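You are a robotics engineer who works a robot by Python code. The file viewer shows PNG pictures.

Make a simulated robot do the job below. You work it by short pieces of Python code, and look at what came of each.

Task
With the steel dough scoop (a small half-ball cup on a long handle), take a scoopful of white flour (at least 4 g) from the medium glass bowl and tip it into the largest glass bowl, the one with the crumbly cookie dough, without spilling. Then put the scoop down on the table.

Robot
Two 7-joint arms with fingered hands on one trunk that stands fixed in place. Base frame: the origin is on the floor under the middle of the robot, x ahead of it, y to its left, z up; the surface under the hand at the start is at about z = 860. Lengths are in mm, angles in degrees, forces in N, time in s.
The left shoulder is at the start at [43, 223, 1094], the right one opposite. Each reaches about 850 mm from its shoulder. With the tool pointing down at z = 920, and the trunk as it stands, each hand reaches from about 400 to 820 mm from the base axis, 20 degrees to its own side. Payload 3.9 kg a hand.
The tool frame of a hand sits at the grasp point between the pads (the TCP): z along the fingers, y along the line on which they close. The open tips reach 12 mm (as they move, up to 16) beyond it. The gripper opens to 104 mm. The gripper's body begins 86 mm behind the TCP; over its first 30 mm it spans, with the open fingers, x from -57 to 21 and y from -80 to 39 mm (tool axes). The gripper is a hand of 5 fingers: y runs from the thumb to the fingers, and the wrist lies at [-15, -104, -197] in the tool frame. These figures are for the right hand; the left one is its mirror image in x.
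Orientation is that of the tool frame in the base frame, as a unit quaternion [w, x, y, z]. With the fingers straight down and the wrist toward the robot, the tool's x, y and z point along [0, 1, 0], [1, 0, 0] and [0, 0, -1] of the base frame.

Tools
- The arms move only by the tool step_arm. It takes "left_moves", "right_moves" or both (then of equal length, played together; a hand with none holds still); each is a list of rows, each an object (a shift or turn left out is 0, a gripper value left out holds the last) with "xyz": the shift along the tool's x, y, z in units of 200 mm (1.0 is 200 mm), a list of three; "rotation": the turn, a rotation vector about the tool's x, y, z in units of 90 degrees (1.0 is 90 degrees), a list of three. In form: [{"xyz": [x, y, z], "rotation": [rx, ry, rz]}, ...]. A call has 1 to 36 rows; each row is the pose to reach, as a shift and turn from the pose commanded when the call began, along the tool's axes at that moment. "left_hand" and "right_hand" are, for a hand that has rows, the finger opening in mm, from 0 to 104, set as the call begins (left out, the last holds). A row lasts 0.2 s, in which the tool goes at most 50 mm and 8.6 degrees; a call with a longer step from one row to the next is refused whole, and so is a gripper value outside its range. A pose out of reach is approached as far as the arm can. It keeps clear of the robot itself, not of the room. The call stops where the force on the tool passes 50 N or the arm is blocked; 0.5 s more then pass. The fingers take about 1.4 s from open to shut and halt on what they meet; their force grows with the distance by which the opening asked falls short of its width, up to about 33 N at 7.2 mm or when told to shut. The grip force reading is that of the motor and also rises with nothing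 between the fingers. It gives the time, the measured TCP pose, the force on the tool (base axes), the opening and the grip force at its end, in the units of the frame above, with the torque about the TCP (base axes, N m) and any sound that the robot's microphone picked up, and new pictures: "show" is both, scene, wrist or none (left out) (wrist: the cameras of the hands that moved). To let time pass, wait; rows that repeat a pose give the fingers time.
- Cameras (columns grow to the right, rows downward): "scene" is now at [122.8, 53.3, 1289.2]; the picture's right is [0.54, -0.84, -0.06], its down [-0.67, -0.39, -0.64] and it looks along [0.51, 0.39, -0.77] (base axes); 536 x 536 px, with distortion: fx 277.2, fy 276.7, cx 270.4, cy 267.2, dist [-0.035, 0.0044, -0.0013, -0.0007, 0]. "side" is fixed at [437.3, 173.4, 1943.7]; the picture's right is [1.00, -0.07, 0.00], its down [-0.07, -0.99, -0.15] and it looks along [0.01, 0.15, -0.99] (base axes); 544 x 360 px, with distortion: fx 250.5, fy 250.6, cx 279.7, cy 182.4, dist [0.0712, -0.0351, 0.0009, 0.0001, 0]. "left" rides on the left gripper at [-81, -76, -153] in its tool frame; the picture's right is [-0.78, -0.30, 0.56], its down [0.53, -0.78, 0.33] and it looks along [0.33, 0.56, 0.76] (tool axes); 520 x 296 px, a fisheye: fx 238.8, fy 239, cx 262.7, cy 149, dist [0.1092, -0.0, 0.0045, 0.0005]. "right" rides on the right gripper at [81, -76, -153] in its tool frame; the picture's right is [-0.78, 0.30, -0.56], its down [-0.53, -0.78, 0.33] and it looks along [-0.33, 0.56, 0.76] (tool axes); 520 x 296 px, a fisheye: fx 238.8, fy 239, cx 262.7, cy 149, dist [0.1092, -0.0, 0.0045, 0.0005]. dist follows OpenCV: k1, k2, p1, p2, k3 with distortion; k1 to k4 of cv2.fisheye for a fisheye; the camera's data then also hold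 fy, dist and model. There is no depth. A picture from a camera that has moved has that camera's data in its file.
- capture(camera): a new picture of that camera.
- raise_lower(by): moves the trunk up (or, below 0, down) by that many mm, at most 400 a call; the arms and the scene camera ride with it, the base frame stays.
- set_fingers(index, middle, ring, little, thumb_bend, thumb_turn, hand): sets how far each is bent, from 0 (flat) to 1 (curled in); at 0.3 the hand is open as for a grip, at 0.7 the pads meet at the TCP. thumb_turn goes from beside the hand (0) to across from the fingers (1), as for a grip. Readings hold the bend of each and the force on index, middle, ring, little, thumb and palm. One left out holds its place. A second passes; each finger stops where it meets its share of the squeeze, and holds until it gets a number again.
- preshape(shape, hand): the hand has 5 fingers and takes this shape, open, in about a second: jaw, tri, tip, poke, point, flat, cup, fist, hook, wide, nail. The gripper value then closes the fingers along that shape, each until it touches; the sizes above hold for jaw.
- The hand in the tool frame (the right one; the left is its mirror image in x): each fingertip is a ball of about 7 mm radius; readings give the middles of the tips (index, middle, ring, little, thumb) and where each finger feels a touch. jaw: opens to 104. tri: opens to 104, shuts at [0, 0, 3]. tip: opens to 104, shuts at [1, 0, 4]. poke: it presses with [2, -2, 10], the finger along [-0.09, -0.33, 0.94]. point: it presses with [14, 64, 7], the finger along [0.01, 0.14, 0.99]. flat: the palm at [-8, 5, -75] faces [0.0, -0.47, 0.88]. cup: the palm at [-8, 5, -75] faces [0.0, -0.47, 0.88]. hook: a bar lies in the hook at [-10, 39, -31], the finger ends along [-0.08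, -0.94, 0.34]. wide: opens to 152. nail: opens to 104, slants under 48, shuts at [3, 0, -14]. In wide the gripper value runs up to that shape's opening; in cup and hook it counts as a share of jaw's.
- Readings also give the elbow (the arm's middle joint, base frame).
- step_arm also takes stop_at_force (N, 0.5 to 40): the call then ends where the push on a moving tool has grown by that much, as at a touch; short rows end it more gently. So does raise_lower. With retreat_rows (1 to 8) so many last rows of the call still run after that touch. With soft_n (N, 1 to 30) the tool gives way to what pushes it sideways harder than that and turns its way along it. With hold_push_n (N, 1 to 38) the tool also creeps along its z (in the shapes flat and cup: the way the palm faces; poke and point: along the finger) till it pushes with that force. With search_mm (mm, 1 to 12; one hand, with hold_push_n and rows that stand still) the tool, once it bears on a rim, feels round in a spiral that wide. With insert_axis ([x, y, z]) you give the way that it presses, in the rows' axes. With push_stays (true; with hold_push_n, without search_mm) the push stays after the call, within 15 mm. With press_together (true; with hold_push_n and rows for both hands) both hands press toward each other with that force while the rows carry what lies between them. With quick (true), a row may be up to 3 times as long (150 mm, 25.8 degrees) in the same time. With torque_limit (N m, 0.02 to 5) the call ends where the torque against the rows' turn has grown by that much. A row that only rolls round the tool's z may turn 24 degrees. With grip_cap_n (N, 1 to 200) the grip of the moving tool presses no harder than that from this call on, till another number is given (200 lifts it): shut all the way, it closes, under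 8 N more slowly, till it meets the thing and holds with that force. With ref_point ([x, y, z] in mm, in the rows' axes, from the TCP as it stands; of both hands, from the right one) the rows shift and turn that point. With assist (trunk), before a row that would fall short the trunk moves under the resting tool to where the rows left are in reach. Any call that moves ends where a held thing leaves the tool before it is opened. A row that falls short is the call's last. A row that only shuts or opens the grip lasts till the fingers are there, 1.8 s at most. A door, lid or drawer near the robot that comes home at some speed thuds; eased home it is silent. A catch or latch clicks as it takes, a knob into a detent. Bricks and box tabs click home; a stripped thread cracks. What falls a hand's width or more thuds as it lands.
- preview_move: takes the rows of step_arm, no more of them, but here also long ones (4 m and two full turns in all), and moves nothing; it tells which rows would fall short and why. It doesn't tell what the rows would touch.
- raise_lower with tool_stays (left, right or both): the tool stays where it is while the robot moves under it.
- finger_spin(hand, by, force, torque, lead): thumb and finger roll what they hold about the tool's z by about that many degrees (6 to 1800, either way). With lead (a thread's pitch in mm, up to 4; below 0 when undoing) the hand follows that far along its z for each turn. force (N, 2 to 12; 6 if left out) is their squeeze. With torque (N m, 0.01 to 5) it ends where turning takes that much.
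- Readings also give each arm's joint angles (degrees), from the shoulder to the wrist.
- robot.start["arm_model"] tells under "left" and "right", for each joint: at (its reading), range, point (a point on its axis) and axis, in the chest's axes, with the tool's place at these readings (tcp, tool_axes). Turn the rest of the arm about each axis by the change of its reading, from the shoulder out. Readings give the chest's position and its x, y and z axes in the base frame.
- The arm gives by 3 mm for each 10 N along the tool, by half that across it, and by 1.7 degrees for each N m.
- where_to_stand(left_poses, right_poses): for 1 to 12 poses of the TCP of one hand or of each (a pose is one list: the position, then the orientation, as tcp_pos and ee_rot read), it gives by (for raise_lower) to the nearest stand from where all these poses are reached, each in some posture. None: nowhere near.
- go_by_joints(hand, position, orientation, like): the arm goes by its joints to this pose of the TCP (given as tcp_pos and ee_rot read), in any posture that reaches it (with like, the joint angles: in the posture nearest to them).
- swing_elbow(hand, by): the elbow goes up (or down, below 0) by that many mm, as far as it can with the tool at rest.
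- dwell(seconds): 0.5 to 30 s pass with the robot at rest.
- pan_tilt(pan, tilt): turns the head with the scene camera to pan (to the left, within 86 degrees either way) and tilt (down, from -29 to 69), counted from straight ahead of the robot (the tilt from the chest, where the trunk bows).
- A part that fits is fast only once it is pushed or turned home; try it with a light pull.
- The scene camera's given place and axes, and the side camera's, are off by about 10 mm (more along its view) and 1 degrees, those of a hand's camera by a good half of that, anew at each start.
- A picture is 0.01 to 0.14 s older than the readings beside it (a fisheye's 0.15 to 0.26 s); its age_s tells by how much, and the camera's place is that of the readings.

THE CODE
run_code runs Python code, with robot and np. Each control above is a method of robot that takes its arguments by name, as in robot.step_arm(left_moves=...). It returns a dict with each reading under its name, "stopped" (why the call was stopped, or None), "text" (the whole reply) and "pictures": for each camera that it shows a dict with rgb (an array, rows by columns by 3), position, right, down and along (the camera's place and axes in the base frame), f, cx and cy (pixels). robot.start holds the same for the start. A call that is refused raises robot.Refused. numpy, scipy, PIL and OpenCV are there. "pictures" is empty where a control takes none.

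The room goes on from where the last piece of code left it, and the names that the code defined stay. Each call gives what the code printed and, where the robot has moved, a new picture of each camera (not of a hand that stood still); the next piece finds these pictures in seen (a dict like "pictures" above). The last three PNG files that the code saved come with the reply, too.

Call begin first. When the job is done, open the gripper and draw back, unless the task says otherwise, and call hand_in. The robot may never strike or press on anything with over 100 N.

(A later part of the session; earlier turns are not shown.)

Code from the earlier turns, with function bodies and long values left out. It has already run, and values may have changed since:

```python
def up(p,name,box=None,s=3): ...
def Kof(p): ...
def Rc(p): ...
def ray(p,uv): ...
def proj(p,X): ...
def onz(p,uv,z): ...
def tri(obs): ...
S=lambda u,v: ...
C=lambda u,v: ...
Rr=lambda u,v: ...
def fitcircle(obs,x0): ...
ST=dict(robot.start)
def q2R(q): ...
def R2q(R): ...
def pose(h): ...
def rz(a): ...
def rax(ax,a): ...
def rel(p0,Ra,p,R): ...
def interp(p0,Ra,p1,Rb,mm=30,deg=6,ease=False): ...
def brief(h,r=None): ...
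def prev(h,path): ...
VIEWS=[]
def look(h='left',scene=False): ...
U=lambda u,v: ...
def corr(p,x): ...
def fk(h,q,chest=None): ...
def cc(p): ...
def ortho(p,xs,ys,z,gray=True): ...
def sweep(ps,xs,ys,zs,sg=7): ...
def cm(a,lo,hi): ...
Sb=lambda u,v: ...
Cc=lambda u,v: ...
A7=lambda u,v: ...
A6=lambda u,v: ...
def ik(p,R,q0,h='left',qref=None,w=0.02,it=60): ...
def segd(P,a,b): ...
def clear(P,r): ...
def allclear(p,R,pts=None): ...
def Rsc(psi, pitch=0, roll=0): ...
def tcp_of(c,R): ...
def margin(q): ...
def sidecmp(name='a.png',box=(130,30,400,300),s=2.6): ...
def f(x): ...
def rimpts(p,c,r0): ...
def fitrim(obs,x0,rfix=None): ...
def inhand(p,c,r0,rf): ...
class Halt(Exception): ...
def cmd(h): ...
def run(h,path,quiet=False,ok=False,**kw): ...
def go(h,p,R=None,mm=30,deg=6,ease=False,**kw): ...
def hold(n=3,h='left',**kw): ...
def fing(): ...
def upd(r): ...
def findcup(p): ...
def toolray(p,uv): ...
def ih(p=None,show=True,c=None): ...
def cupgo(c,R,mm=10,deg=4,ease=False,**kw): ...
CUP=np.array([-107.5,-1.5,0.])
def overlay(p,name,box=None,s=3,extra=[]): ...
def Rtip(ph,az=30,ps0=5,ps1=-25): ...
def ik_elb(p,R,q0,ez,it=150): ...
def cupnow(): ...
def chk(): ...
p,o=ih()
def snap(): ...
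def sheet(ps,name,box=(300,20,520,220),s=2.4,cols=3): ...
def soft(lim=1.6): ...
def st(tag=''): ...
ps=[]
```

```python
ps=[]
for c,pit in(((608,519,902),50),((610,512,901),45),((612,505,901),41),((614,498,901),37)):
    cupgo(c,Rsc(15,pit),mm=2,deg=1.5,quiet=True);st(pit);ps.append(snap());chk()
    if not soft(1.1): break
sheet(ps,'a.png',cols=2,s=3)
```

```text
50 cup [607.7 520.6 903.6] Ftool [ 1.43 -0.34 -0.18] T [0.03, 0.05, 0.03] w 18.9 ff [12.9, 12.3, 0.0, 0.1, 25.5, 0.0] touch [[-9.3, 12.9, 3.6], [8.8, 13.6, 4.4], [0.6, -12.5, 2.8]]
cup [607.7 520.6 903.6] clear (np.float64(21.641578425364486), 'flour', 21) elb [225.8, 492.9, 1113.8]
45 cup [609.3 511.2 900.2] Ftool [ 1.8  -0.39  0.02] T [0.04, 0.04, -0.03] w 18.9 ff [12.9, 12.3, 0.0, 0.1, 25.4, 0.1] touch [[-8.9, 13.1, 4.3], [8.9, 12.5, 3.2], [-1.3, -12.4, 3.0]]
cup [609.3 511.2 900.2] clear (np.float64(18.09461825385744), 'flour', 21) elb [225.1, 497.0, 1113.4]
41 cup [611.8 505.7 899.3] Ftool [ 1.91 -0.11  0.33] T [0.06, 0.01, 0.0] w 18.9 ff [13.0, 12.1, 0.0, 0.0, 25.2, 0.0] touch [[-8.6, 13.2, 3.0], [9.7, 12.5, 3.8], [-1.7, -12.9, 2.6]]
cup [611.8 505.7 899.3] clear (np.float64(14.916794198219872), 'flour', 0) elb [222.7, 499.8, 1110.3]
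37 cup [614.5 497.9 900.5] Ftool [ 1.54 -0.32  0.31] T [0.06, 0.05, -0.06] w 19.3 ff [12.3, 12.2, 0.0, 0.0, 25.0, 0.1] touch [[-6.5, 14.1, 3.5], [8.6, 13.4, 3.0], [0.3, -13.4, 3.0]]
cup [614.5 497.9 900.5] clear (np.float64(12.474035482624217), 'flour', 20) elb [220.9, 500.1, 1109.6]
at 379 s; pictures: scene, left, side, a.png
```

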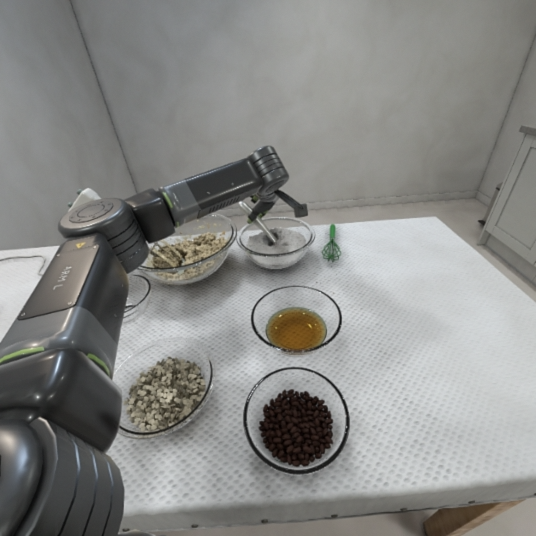

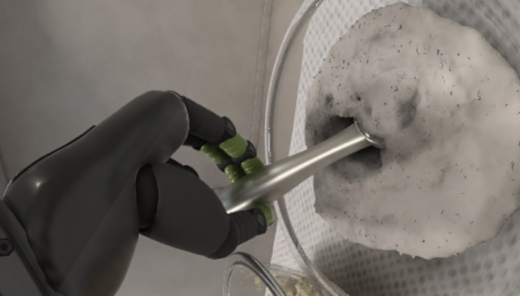

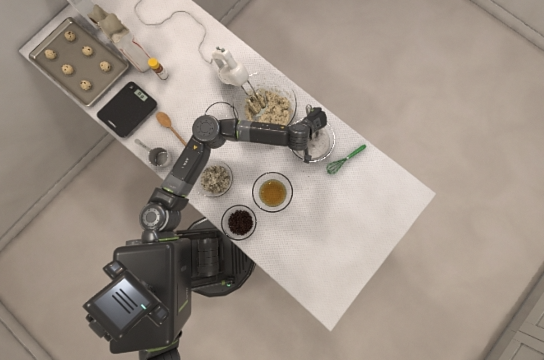

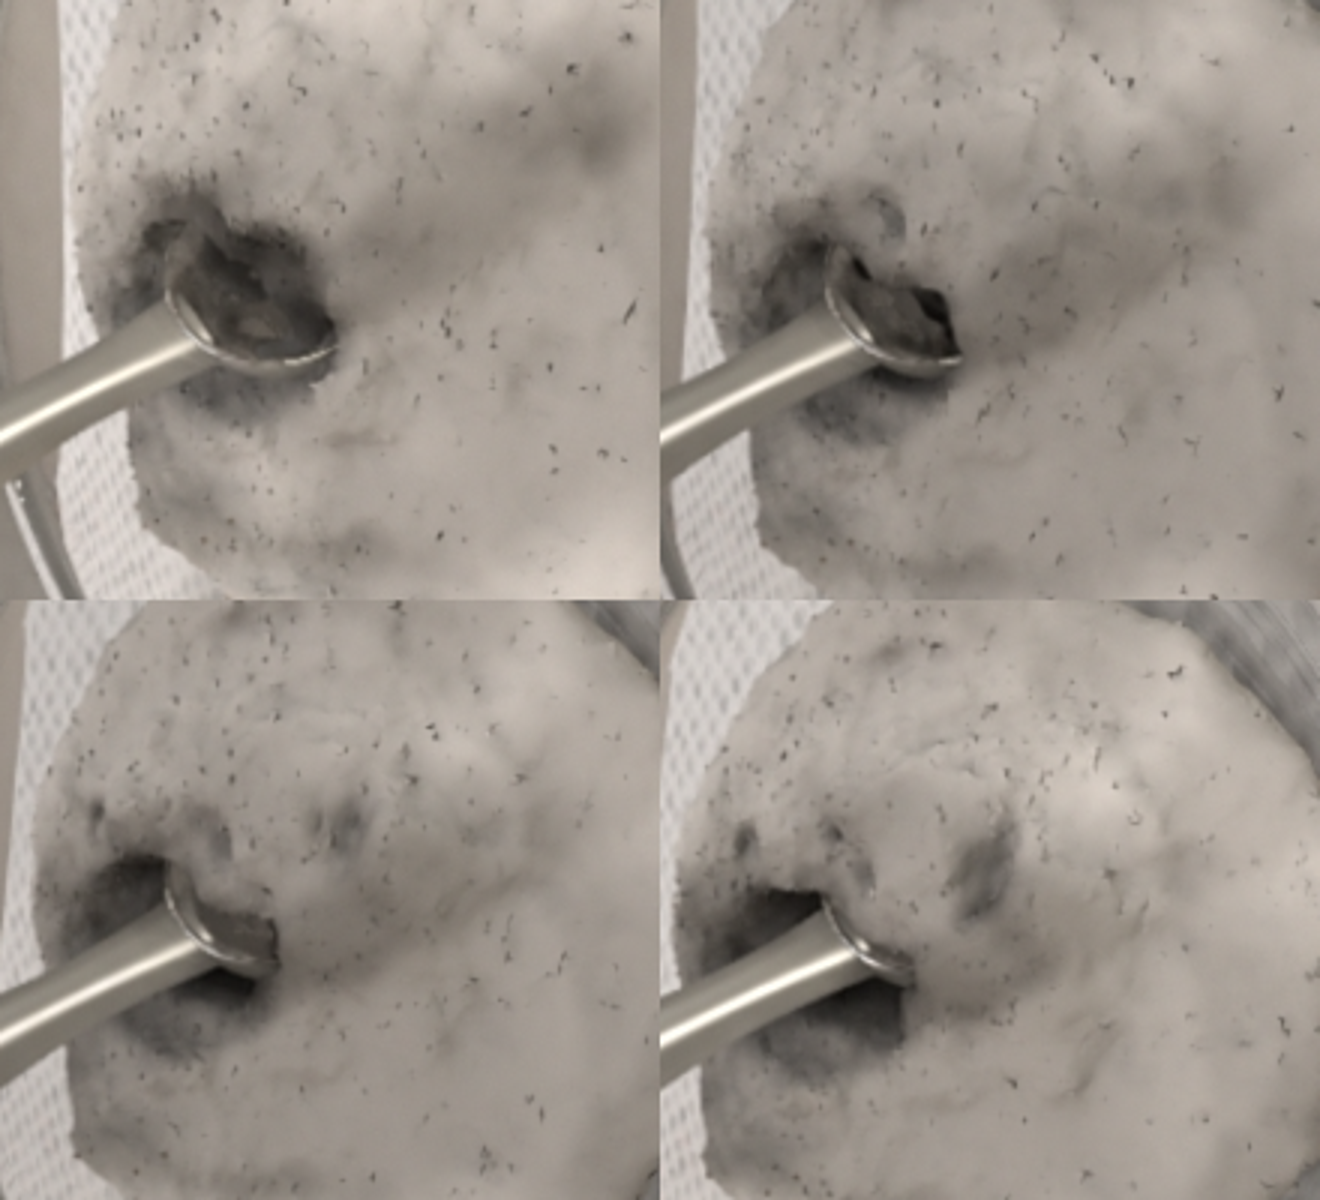

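```python
LW=(((615,494,908),33),((616,492,918),27),((615,490,931),20),((613,490,947),12))
for c,pit in LW:
    R=Rsc(15,pit);print(allclear(tcp_of(c,R),R))
ps=[]
for c,pit in LW:
    cupgo(c,Rsc(15,pit),mm=2,deg=1.5,quiet=True);st(pit);ps.append(snap());chk()
    if not soft(1.1): break
sheet(ps,'a.png',cols=2,s=3)
```

```text
(np.float64(13.399561892183819), 'flour', 20)
(np.float64(11.744618627305663), 'flour', 20)
(np.float64(11.134540944971725), 'flour', 20)
(np.float64(11.069541853894783), 'flour', 20)
33 cup [615.4 493.3 907.6] Ftool [1.19 0.05 0.59] T [0.13, 0.06, 0.02] w 18.7 ff [12.2, 13.0, 0.0, 0.0, 25.1, 0.1] touch [[-7.3, 13.2, 4.1], [10.0, 14.3, 3.0], [0.2, -13.0, 3.6]]
cup [615.4 493.3 907.6] clear (np.float64(13.880304326854294), 'flour', 20) elb [218.4, 501.3, 1106.1]
27 cup [615.5 491.  918.7] Ftool [ 0.57 -0.14  0.82] T [0.1, 0.09, -0.03] w 18.6 ff [12.7, 12.1, 0.0, 0.1, 24.8, 0.0] touch [[-7.9, 13.3, 4.2], [8.2, 13.4, 2.8], [0.7, -13.1, 3.5]]
cup [615.5 491.  918.7] clear (np.float64(12.941876645798182), 'flour', 20) elb [211.5, 502.2, 1107.8]
20 cup [615.7 488.8 930.2] Ftool [-0.04  0.11  0.66] T [0.07, 0.05, -0.01] w 18.6 ff [12.7, 12.2, 0.1, 0.1, 24.9, 0.0] touch [[-8.6, 13.2, 4.2], [9.3, 14.0, 4.0], [-0.6, -13.0, 3.2]]
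cup [615.7 488.8 930.2] clear (np.float64(10.951210016003575), 'flour', 20) elb [203.4, 509.4, 1109.6]
12 cup [614.  490.7 946.1] Ftool [-0.01  0.11  0.31] T [0.08, 0.02, 0.0] w 18.6 ff [12.9, 12.1, 0.0, 0.0, 24.8, 0.1] touch [[-7.5, 14.2, 4.1], [8.6, 14.5, 3.9], [0.3, -13.2, 2.6]]
cup [614.  490.7 946.1] clear (np.float64(10.054023231708776), 'flour', 20) elb [195.4, 513.5, 1109.2]
at 399 s; pictures: scene, left, side, a.png
```

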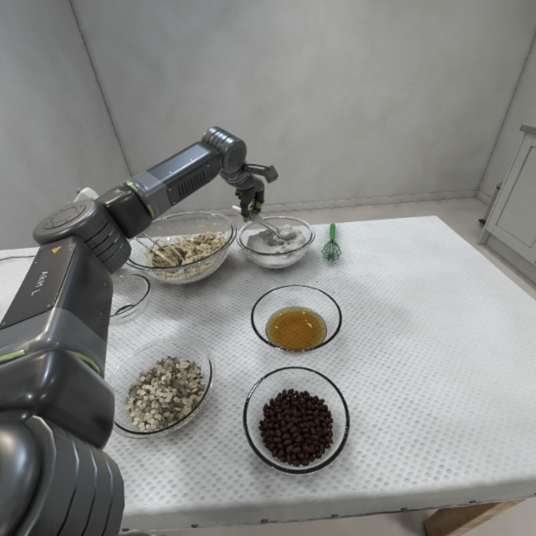

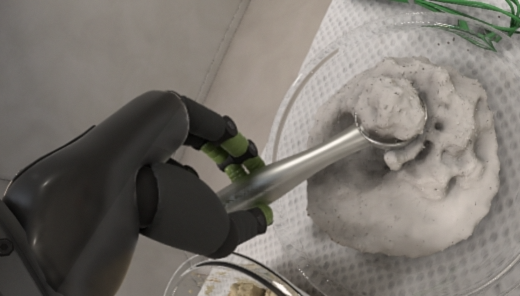

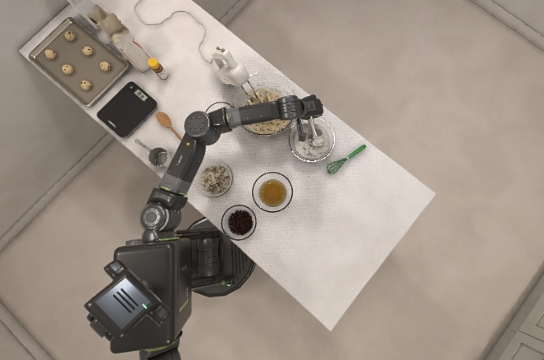

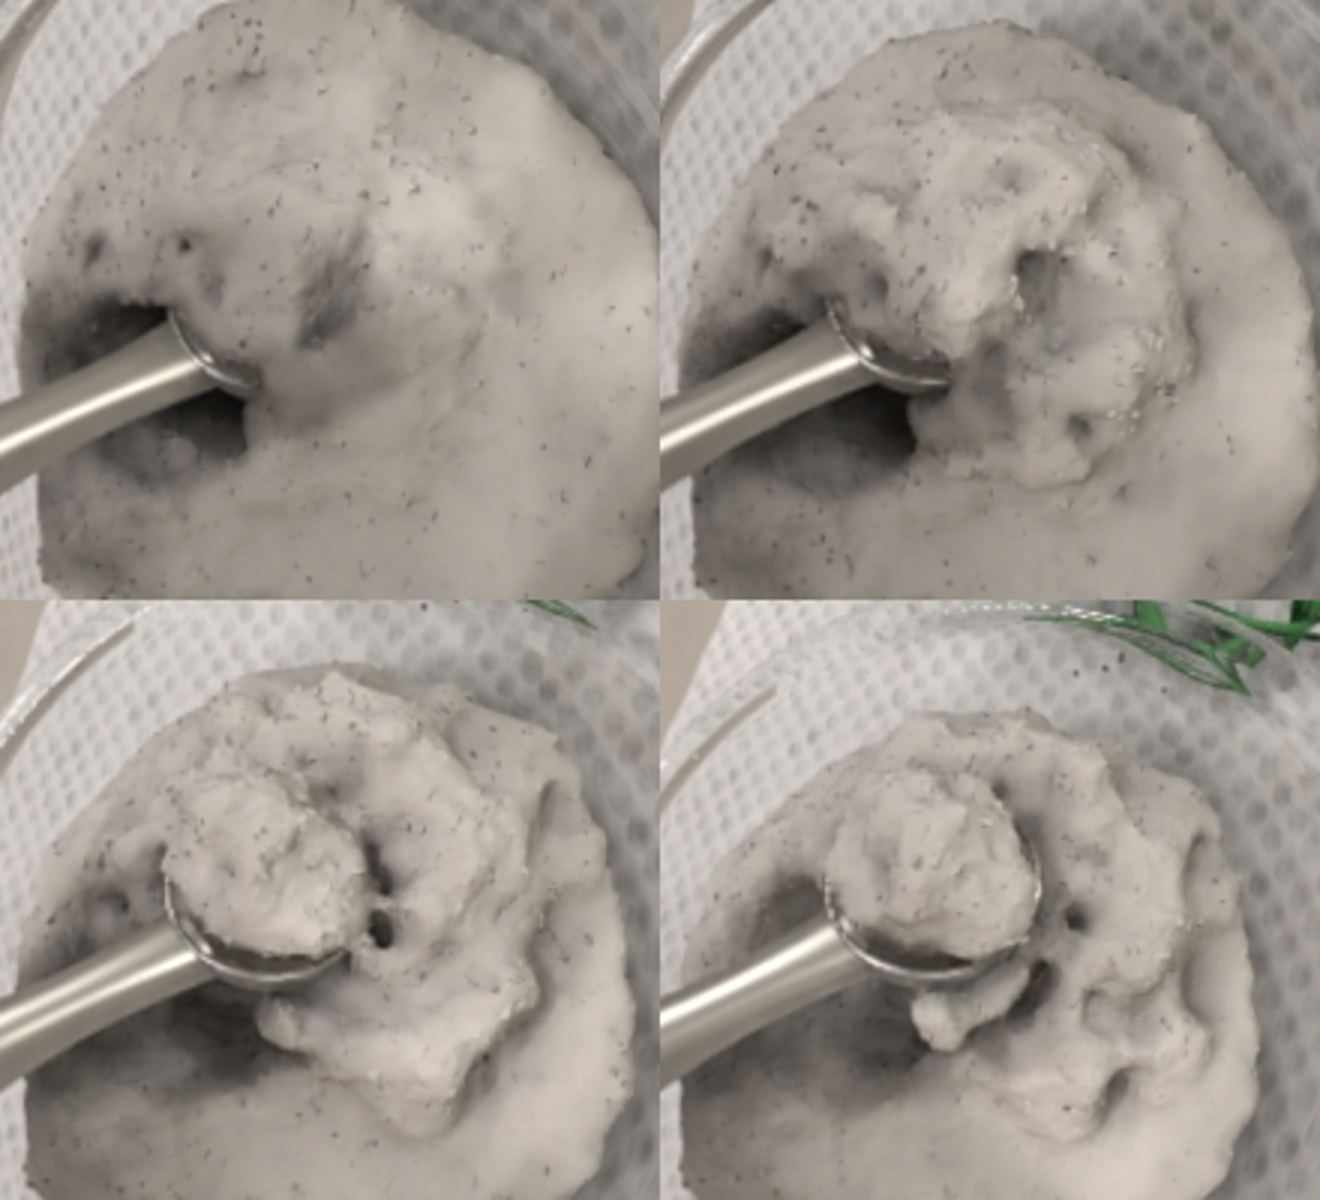

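```python
ps=[]
for c,pit in(((610,492,968),6),((604,496,992),0)):
    R=Rsc(15,pit);print(allclear(tcp_of(c,R),R))
    cupgo(c,R,mm=3,deg=1.5,ease=True,quiet=True);st(pit);ps.append(snap());chk()
# gentle to and fro over the flour bowl, a little brisker than the carry will be
c=np.array([604,496,992.]);R=Rsc(15,0)
path=[(tcp_of(c+np.array(d),R),R) for d in((-5,0,0),(0,0,0),(5,0,0),(0,0,0),(0,5,0),(0,0,0),(0,-5,0),(0,0,0),(0,0,0))]
run('left',path);st();ps.append(snap())
upd(robot.dwell(seconds=20));print('loaded mean',ST['left_mean force']);ps.append(snap())
sheet(ps,'a.png',box=(330,50,460,170),cols=2,s=5)
PS3=robot.capture(camera='scene')['pictures']['scene'];uv=proj(PS3,cupnow())[0]
up(PS3,'b.png',(int(uv[0])-60,int(uv[1])-35,int(uv[0])+50,int(uv[1])+60),11)
```

```text
(np.float64(16.111896602424743), 'dough', 18)
6 cup [608.8 492.4 968.4] Ftool [0.06 0.09 0.15] T [0.02, 0.02, 0.0] w 18.2 ff [12.2, 11.4, 0.0, 0.1, 23.4, 0.0] touch [[-7.5, 12.4, 3.6], [9.2, 13.8, 3.8], [0.0, -12.9, 3.7]]
cup [608.8 492.4 968.4] clear (np.float64(14.990387549244389), 'dough', 18) elb [188.3, 515.0, 1107.5]
(np.float64(17.938123306765085), 'dough', 18)
0 cup [603.2 495.5 992.4] Ftool [0.03 0.06 0.07] T [0.06, 0.03, -0.01] w 18.3 ff [12.6, 11.0, 0.0, 0.0, 23.3, 0.1] touch [[-7.2, 13.0, 3.7], [7.8, 14.5, 4.2], [0.2, -13.5, 3.2]]
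cup [603.2 495.5 992.4] clear (np.float64(17.230818895126376), 'dough', 18) elb [188.4, 517.2, 1110.9]
left t 413.0 stop None p [577.  603.  993.8] x [-0.26  0.97 -0.  ] z [-0. -0. -1.] F [0.6, 0.2, -1.8] T [0.05, 0.02, 0.0] w 18.3 g 24.8 J [103.6, 66.9, -78.6, 57.2, 79.8, -69.4, 4.7] elb [189.5, 517.2, 1109.0]
 cup [603.7 498.8 994.1] Ftool [0.06 0.07 0.28] T [0.04, -0.01, 0.0] w 18.3 ff [12.5, 11.0, 0.0, 0.0, 23.5, 0.0] touch [[-7.8, 13.1, 4.2], [7.3, 14.4, 4.3], [-0.7, -13.6, 3.0]]
loaded mean [0.01, -0.01, -1.29]
at 435 s; pictures: scene, left, side, a.png, b.png
```

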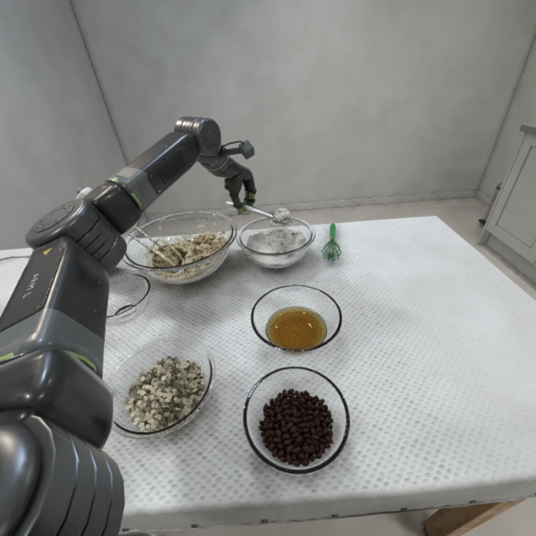

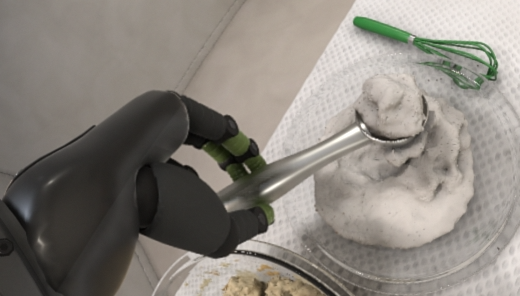

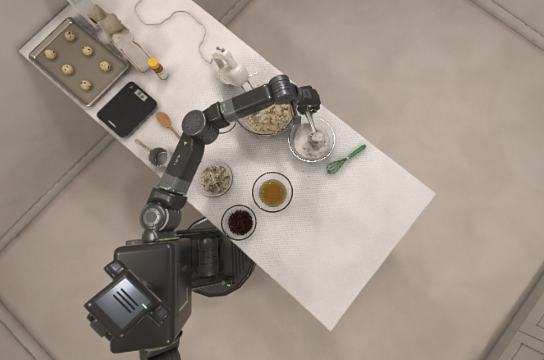

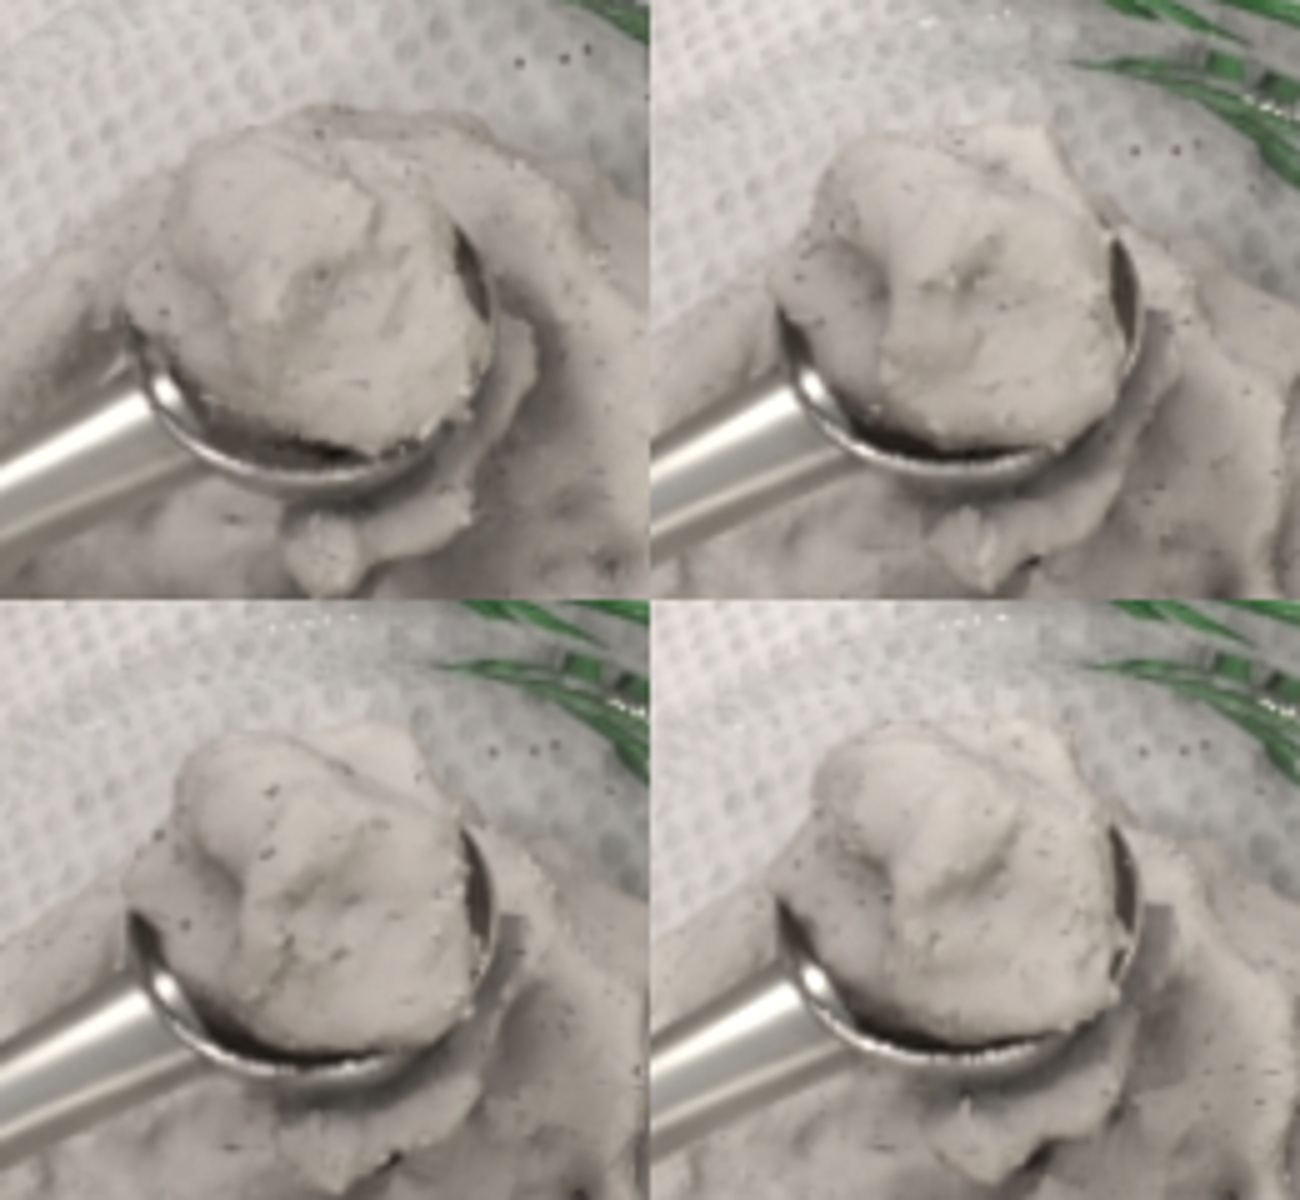

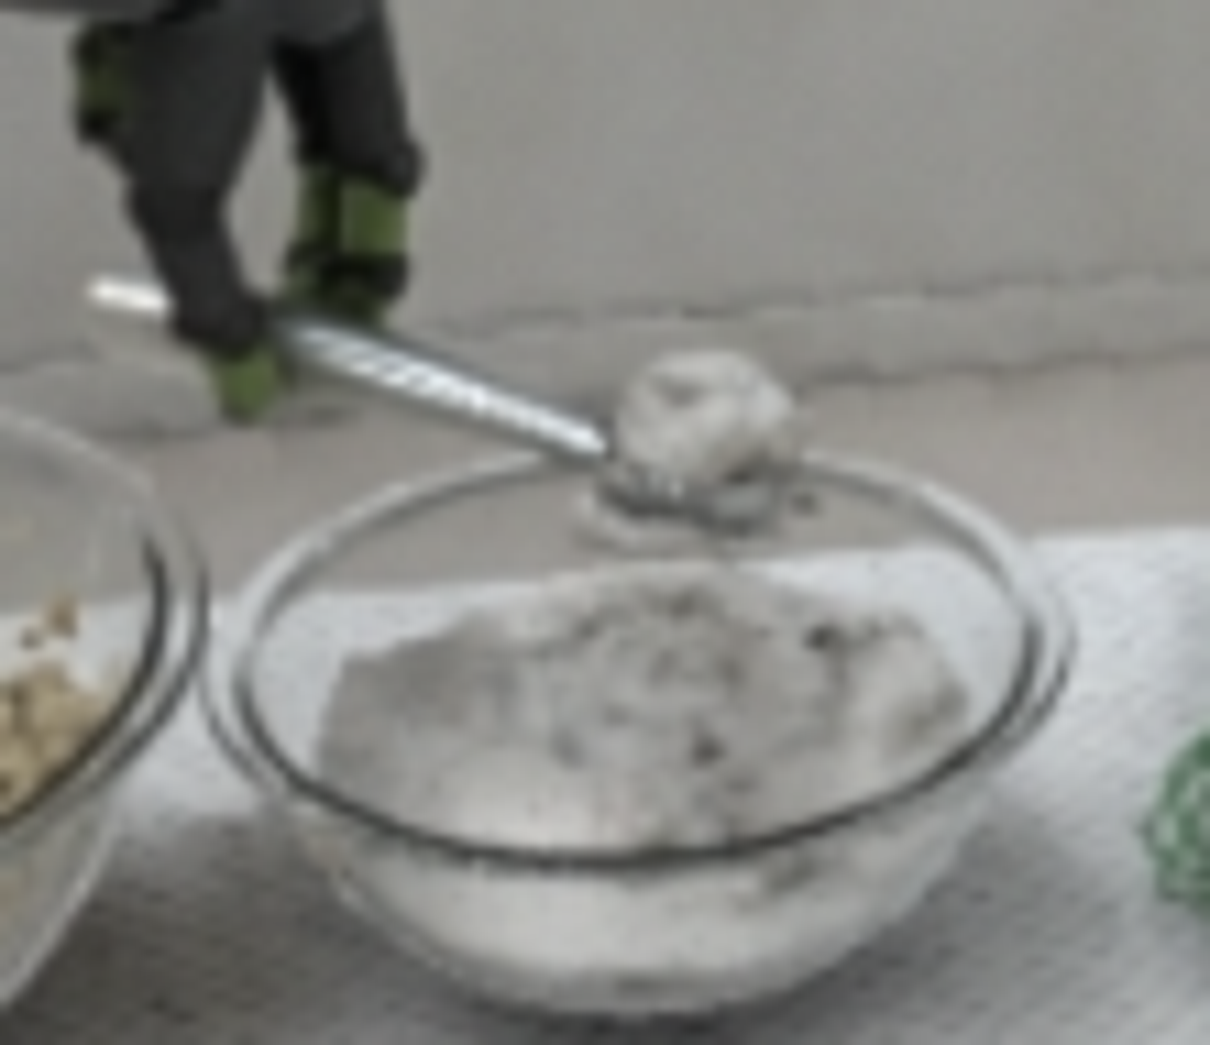

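```python
from scipy.interpolate import CubicSpline
cupgo([598,506,1003],Rsc(15,-1),mm=3,deg=1,ease=True,quiet=True)
K=np.array([[598,506,1003,15],[523,575,1004,12],[453,607,1004,5]],float)
sp=CubicSpline([0,.57,1],K,bc_type='natural')
path=[]
for i in range(1,31):
    t=.5-.5*np.cos(np.pi*i/30);k=sp(t);R=Rsc(k[3],-1);path.append((tcp_of(k[:3],R),R))
print([ (round(allclear(p,R)[0]),allclear(p,R)[1]) for p,R in path[::4]+path[-1:]])
pv=robot.preview_move(left_moves=[rel(*cmd('left'),p,R) for p,R in path]);print(pv['text'].split('\n')[0])
pa=snap()
if pv['text'].startswith('every row'):
    run('left',path);st();chk()
pb=snap();up(pb,'b.png',None,2.5)
sheet([pa,pb],'a.png',box=(330,50,460,180),cols=2,s=5)
```

```text
[(23, 'dough'), (20, 'dough'), (19, 'dough'), (23, 'dough'), (32, 'dough'), (35, 'dough'), (34, 'dough'), (31, 'beat'), (31, 'beat')]
every row is in reach
left t 442.4 stop None p [ 445.7  715.1 1001.9] x [-0.09  1.   -0.01] z [ 0.   -0.01 -1.  ] F [0.0, 0.2, -1.2] T [0.05, 0.0, 0.02] w 18.1 g 24.4 J [103.1, 80.8, -70.4, 49.1, 91.5, -77.5, -28.0] elb [116.6, 542.2, 1103.8]
 cup [ 453.6  607.9 1003.3] Ftool [0.14 0.09 0.36] T [0.08, 0.0, 0.0] w 18.1 ff [12.4, 11.4, 0.0, 0.0, 23.6, 0.1] touch [[-9.6, 13.6, 4.0], [7.7, 14.9, 3.7], [-1.1, -12.9, 3.8]]
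cup [ 453.6  607.9 1003.3] clear (np.float64(31.382683978654015), 'beat', 11) elb [116.6, 542.2, 1103.8]
at 444 s; pictures: scene, left, side, b.png, a.png
```

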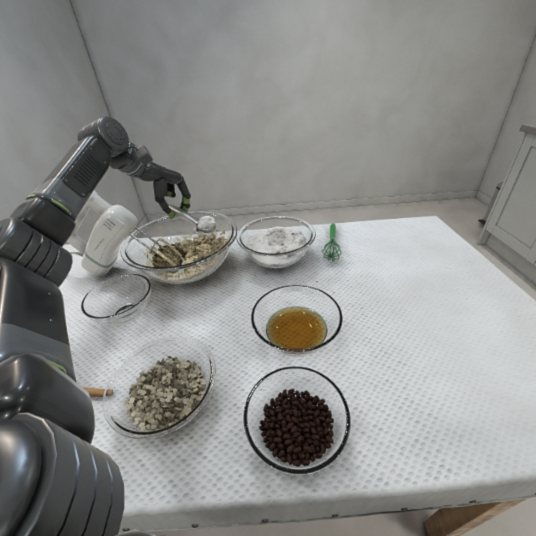

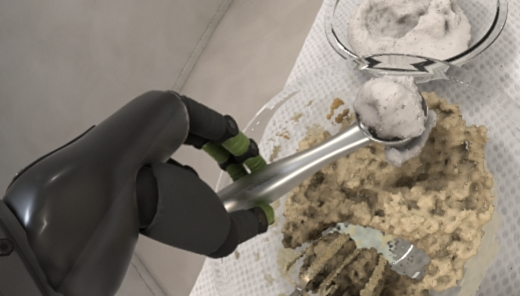

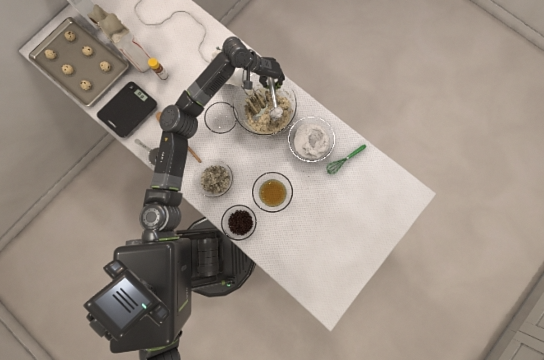

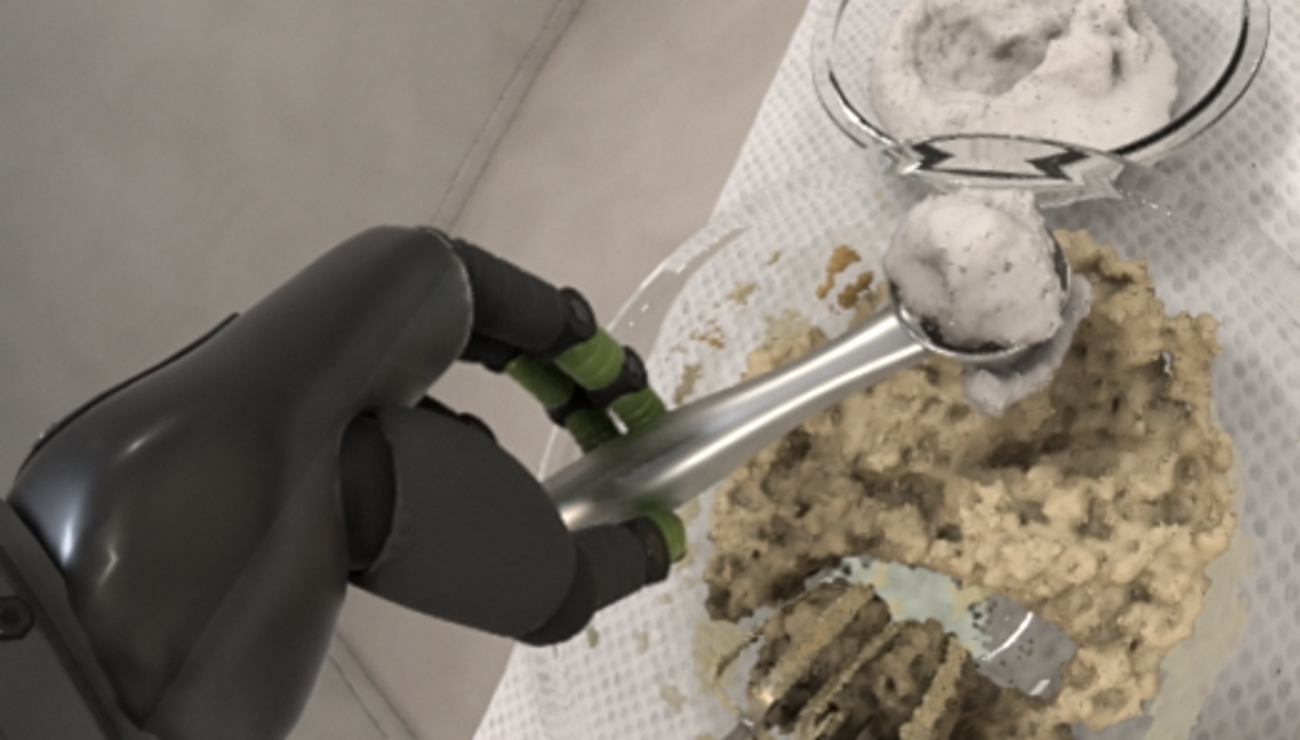

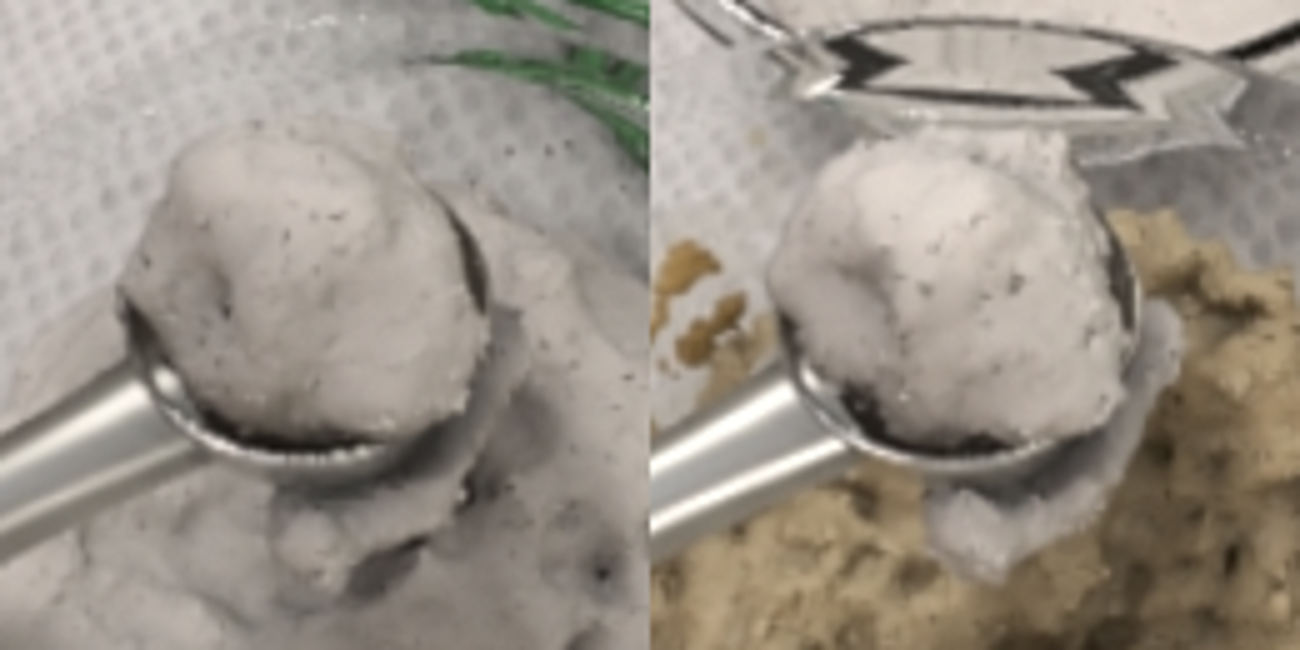

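```python
TP={0:(453,607,1004),15:(447,614,994),30:(442,621,982),45:(440,625,971),60:(438,628,965),75:(438,628,966),90:(438,628,973),100:(438,628,980),110:(438,627,988),120:(438,626,997),130:(438,625,1010),140:(438,624,1035)}
def tipto(ph,deg=2.5):
    R=Rtip(ph);c=TP[ph];cl=allclear(tcp_of(c,R),R)
    if cl[0]<12: raise Halt(str(cl))
    cupgo(c,R,mm=4,deg=deg,quiet=True);print(ph,ST['left_joint angles'],ST['left_finger forces'],ST['left_touch']);chk()
    if ST['left_elbow'][2]<1060:
        upd(robot.swing_elbow(hand='left',by=float(1085-ST['left_elbow'][2])));print(' swung',ST['left_joint angles']);chk()
ps=[]
for ph in(15,30,45,60,75,90):
    tipto(ph);ps.append(snap())
sheet(ps,'a.png',box=(300,0,520,220),cols=3,s=2.2)
```

```text
15 [107.8, 76.8, -74.0, 51.4, 79.2, -80.5, -33.1] [12.3, 11.6, 0.0, 0.0, 23.6, 0.0] [[-9.4, 14.4, 3.9], [7.3, 14.1, 4.1], None, None, [0.0, -12.8, 2.9]]
cup [448.1 613.5 992.8] clear (np.float64(49.215652763101374), 'beat', 11) elb [137.4, 536.6, 1118.9]
30 [108.7, 75.3, -76.1, 58.4, 68.8, -82.0, -36.9] [12.4, 11.5, 0.1, 0.0, 23.6, 0.0] [[-9.2, 14.9, 3.5], [7.8, 13.6, 4.2], None, None, [0.1, -13.5, 3.7]]
cup [439.2 620.7 983.3] clear (np.float64(55.22933250964773), 'beat', 23) elb [141.9, 537.0, 1119.2]
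45 [107.3, 75.3, -78.5, 68.9, 59.1, -81.5, -37.2] [12.6, 11.6, 0.0, 0.0, 23.6, 0.0] [[-9.3, 14.5, 4.2], [7.9, 14.0, 3.5], None, None, [-0.3, -12.7, 3.0]]
cup [441.1 624.3 970. ] clear (np.float64(59.461049317916036), 'beat', 23) elb [141.3, 534.6, 1116.0]
60 [105.4, 76.8, -80.8, 81.9, 48.3, -81.5, -36.4] [12.7, 11.4, 0.0, 0.0, 23.7, 0.1] [[-9.0, 13.5, 4.0], [8.3, 14.5, 4.2], None, None, [-0.6, -13.9, 3.6]]
cup [436.9 627.1 965.3] clear (np.float64(62.80932256817735), 'beat', 23) elb [135.7, 536.7, 1109.8]
75 [102.9, 77.4, -83.5, 93.5, 34.6, -83.1, -33.7] [12.7, 11.2, 0.1, 0.0, 23.6, 0.2] [[-9.6, 14.5, 3.8], [8.4, 14.3, 4.1], None, None, [-0.6, -13.2, 3.2]]
cup [438.6 626.9 966.5] clear (np.float64(62.80804455160343), 'dough', 5) elb [131.9, 537.8, 1105.5]
90 [100.7, 75.4, -88.6, 99.8, 19.6, -88.0, -30.8] [12.9, 11.1, 0.0, 0.0, 23.5, 0.0] [[-8.8, 14.7, 3.6], [8.1, 14.2, 4.2], None, None, [-0.3, -13.3, 2.6]]
cup [438.2 629.6 972.1] clear (np.float64(48.30834531278974), 'dough', 17) elb [144.6, 532.2, 1101.2]
at 460 s; pictures: scene, left, side, a.png
```

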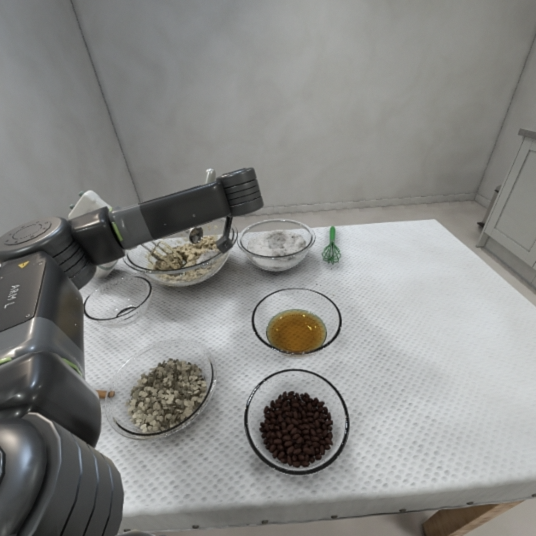

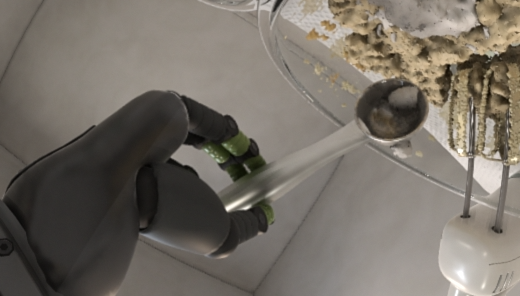

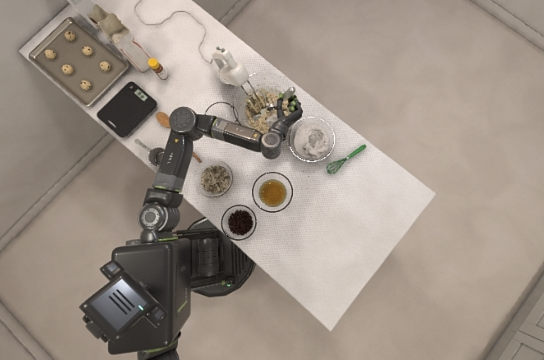

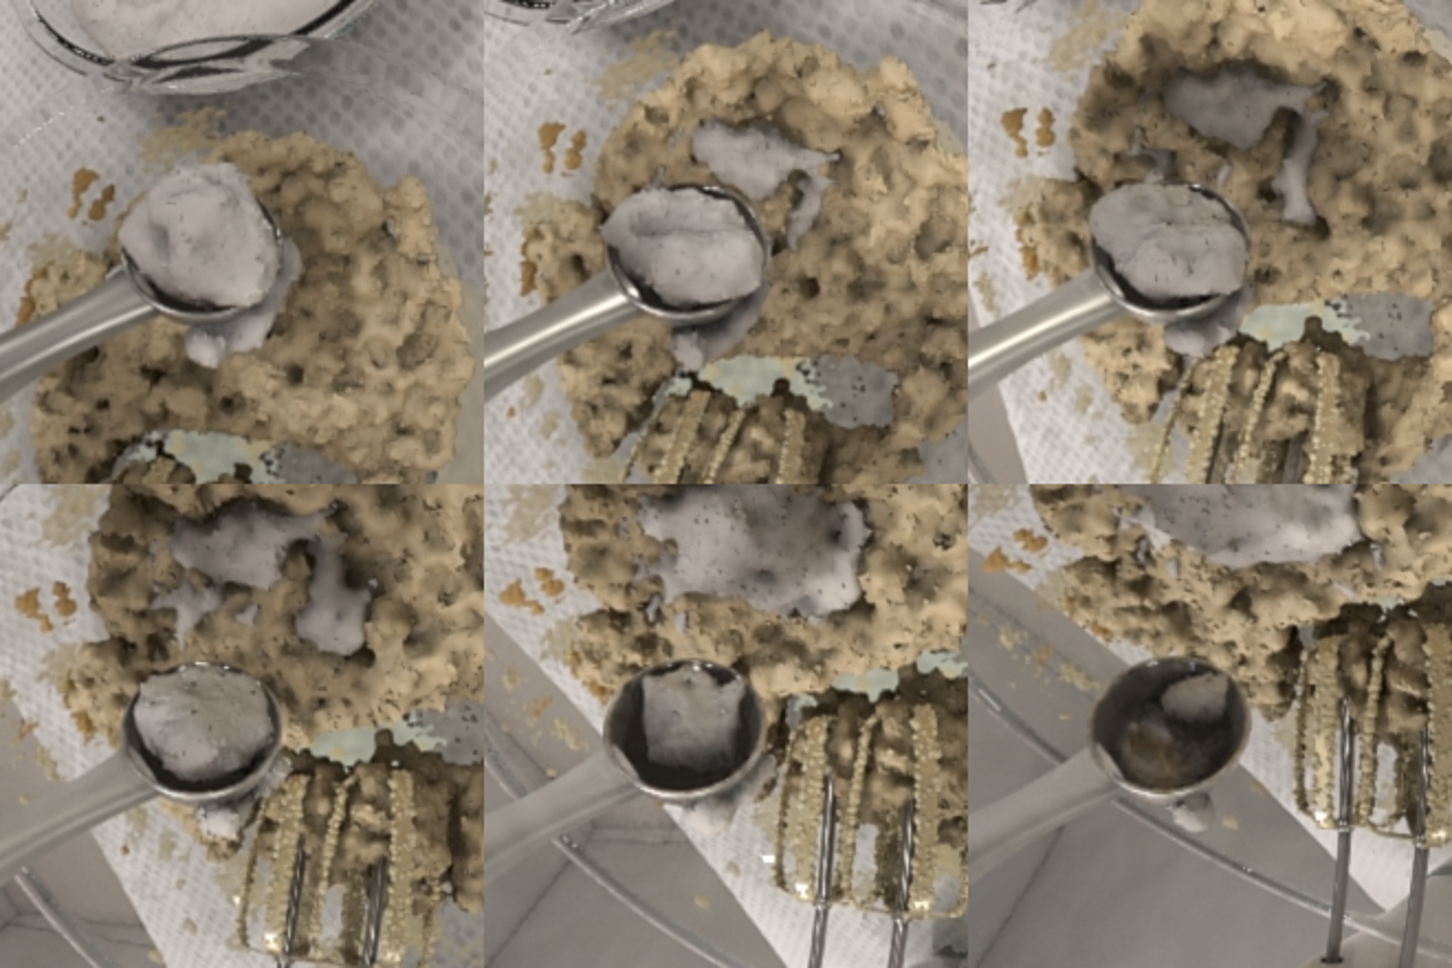

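```python
ps=[]
for ph in(100,110,120,130):
    tipto(ph,2);upd(robot.dwell(seconds=1));ps.append(snap())
sheet(ps,'a.png',box=(320,20,480,180),cols=2,s=4)
PS3=robot.capture(camera='scene')['pictures']['scene']
up(PS3,'b.png',(100,170,360,380),5)
```

```text
100 [98.8, 73.7, -91.3, 102.4, 9.8, -91.8, -30.7] [12.8, 11.2, 0.0, 0.0, 23.5, 0.0] [[-9.0, 13.9, 3.5], [8.0, 13.5, 4.4], None, None, [-1.1, -12.1, 2.5]]
cup [437.9 627.9 981. ] clear (np.float64(40.61961397576833), 'dough', 17) elb [153.9, 533.5, 1096.3]
110 [96.4, 71.6, -94.3, 103.4, -0.1, -95.6, -30.9] [13.2, 11.0, 0.1, 0.0, 23.7, 0.1] [[-7.8, 14.0, 4.1], [7.6, 13.5, 4.2], None, None, [-0.1, -13.2, 3.4]]
cup [439.2 627.6 987.7] clear (np.float64(31.254424973382058), 'dough', 17) elb [162.5, 528.4, 1092.4]
120 [97.9, 69.9, -102.0, 103.9, -8.9, -98.9, -31.1] [12.1, 11.9, 0.1, 0.0, 23.4, 0.0] [[-8.0, 13.4, 3.8], [7.8, 13.6, 3.8], None, None, [0.4, -13.1, 3.0]]
cup [437.9 625.8 996. ] clear (np.float64(24.46660059709761), 'dough', 17) elb [175.3, 523.9, 1091.6]
130 [96.2, 68.6, -105.2, 103.0, -17.9, -100.9, -33.5] [11.8, 12.5, 0.0, 0.1, 24.0, 0.0] [[-7.1, 14.4, 3.9], [8.0, 14.8, 4.0], None, None, [-0.1, -12.8, 3.5]]
cup [ 437.2  625.2 1009.1] clear (np.float64(17.44676074391156), 'dough', 17) elb [180.3, 522.8, 1087.2]
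at 475 s; pictures: scene, left, side, a.png, b.png
```

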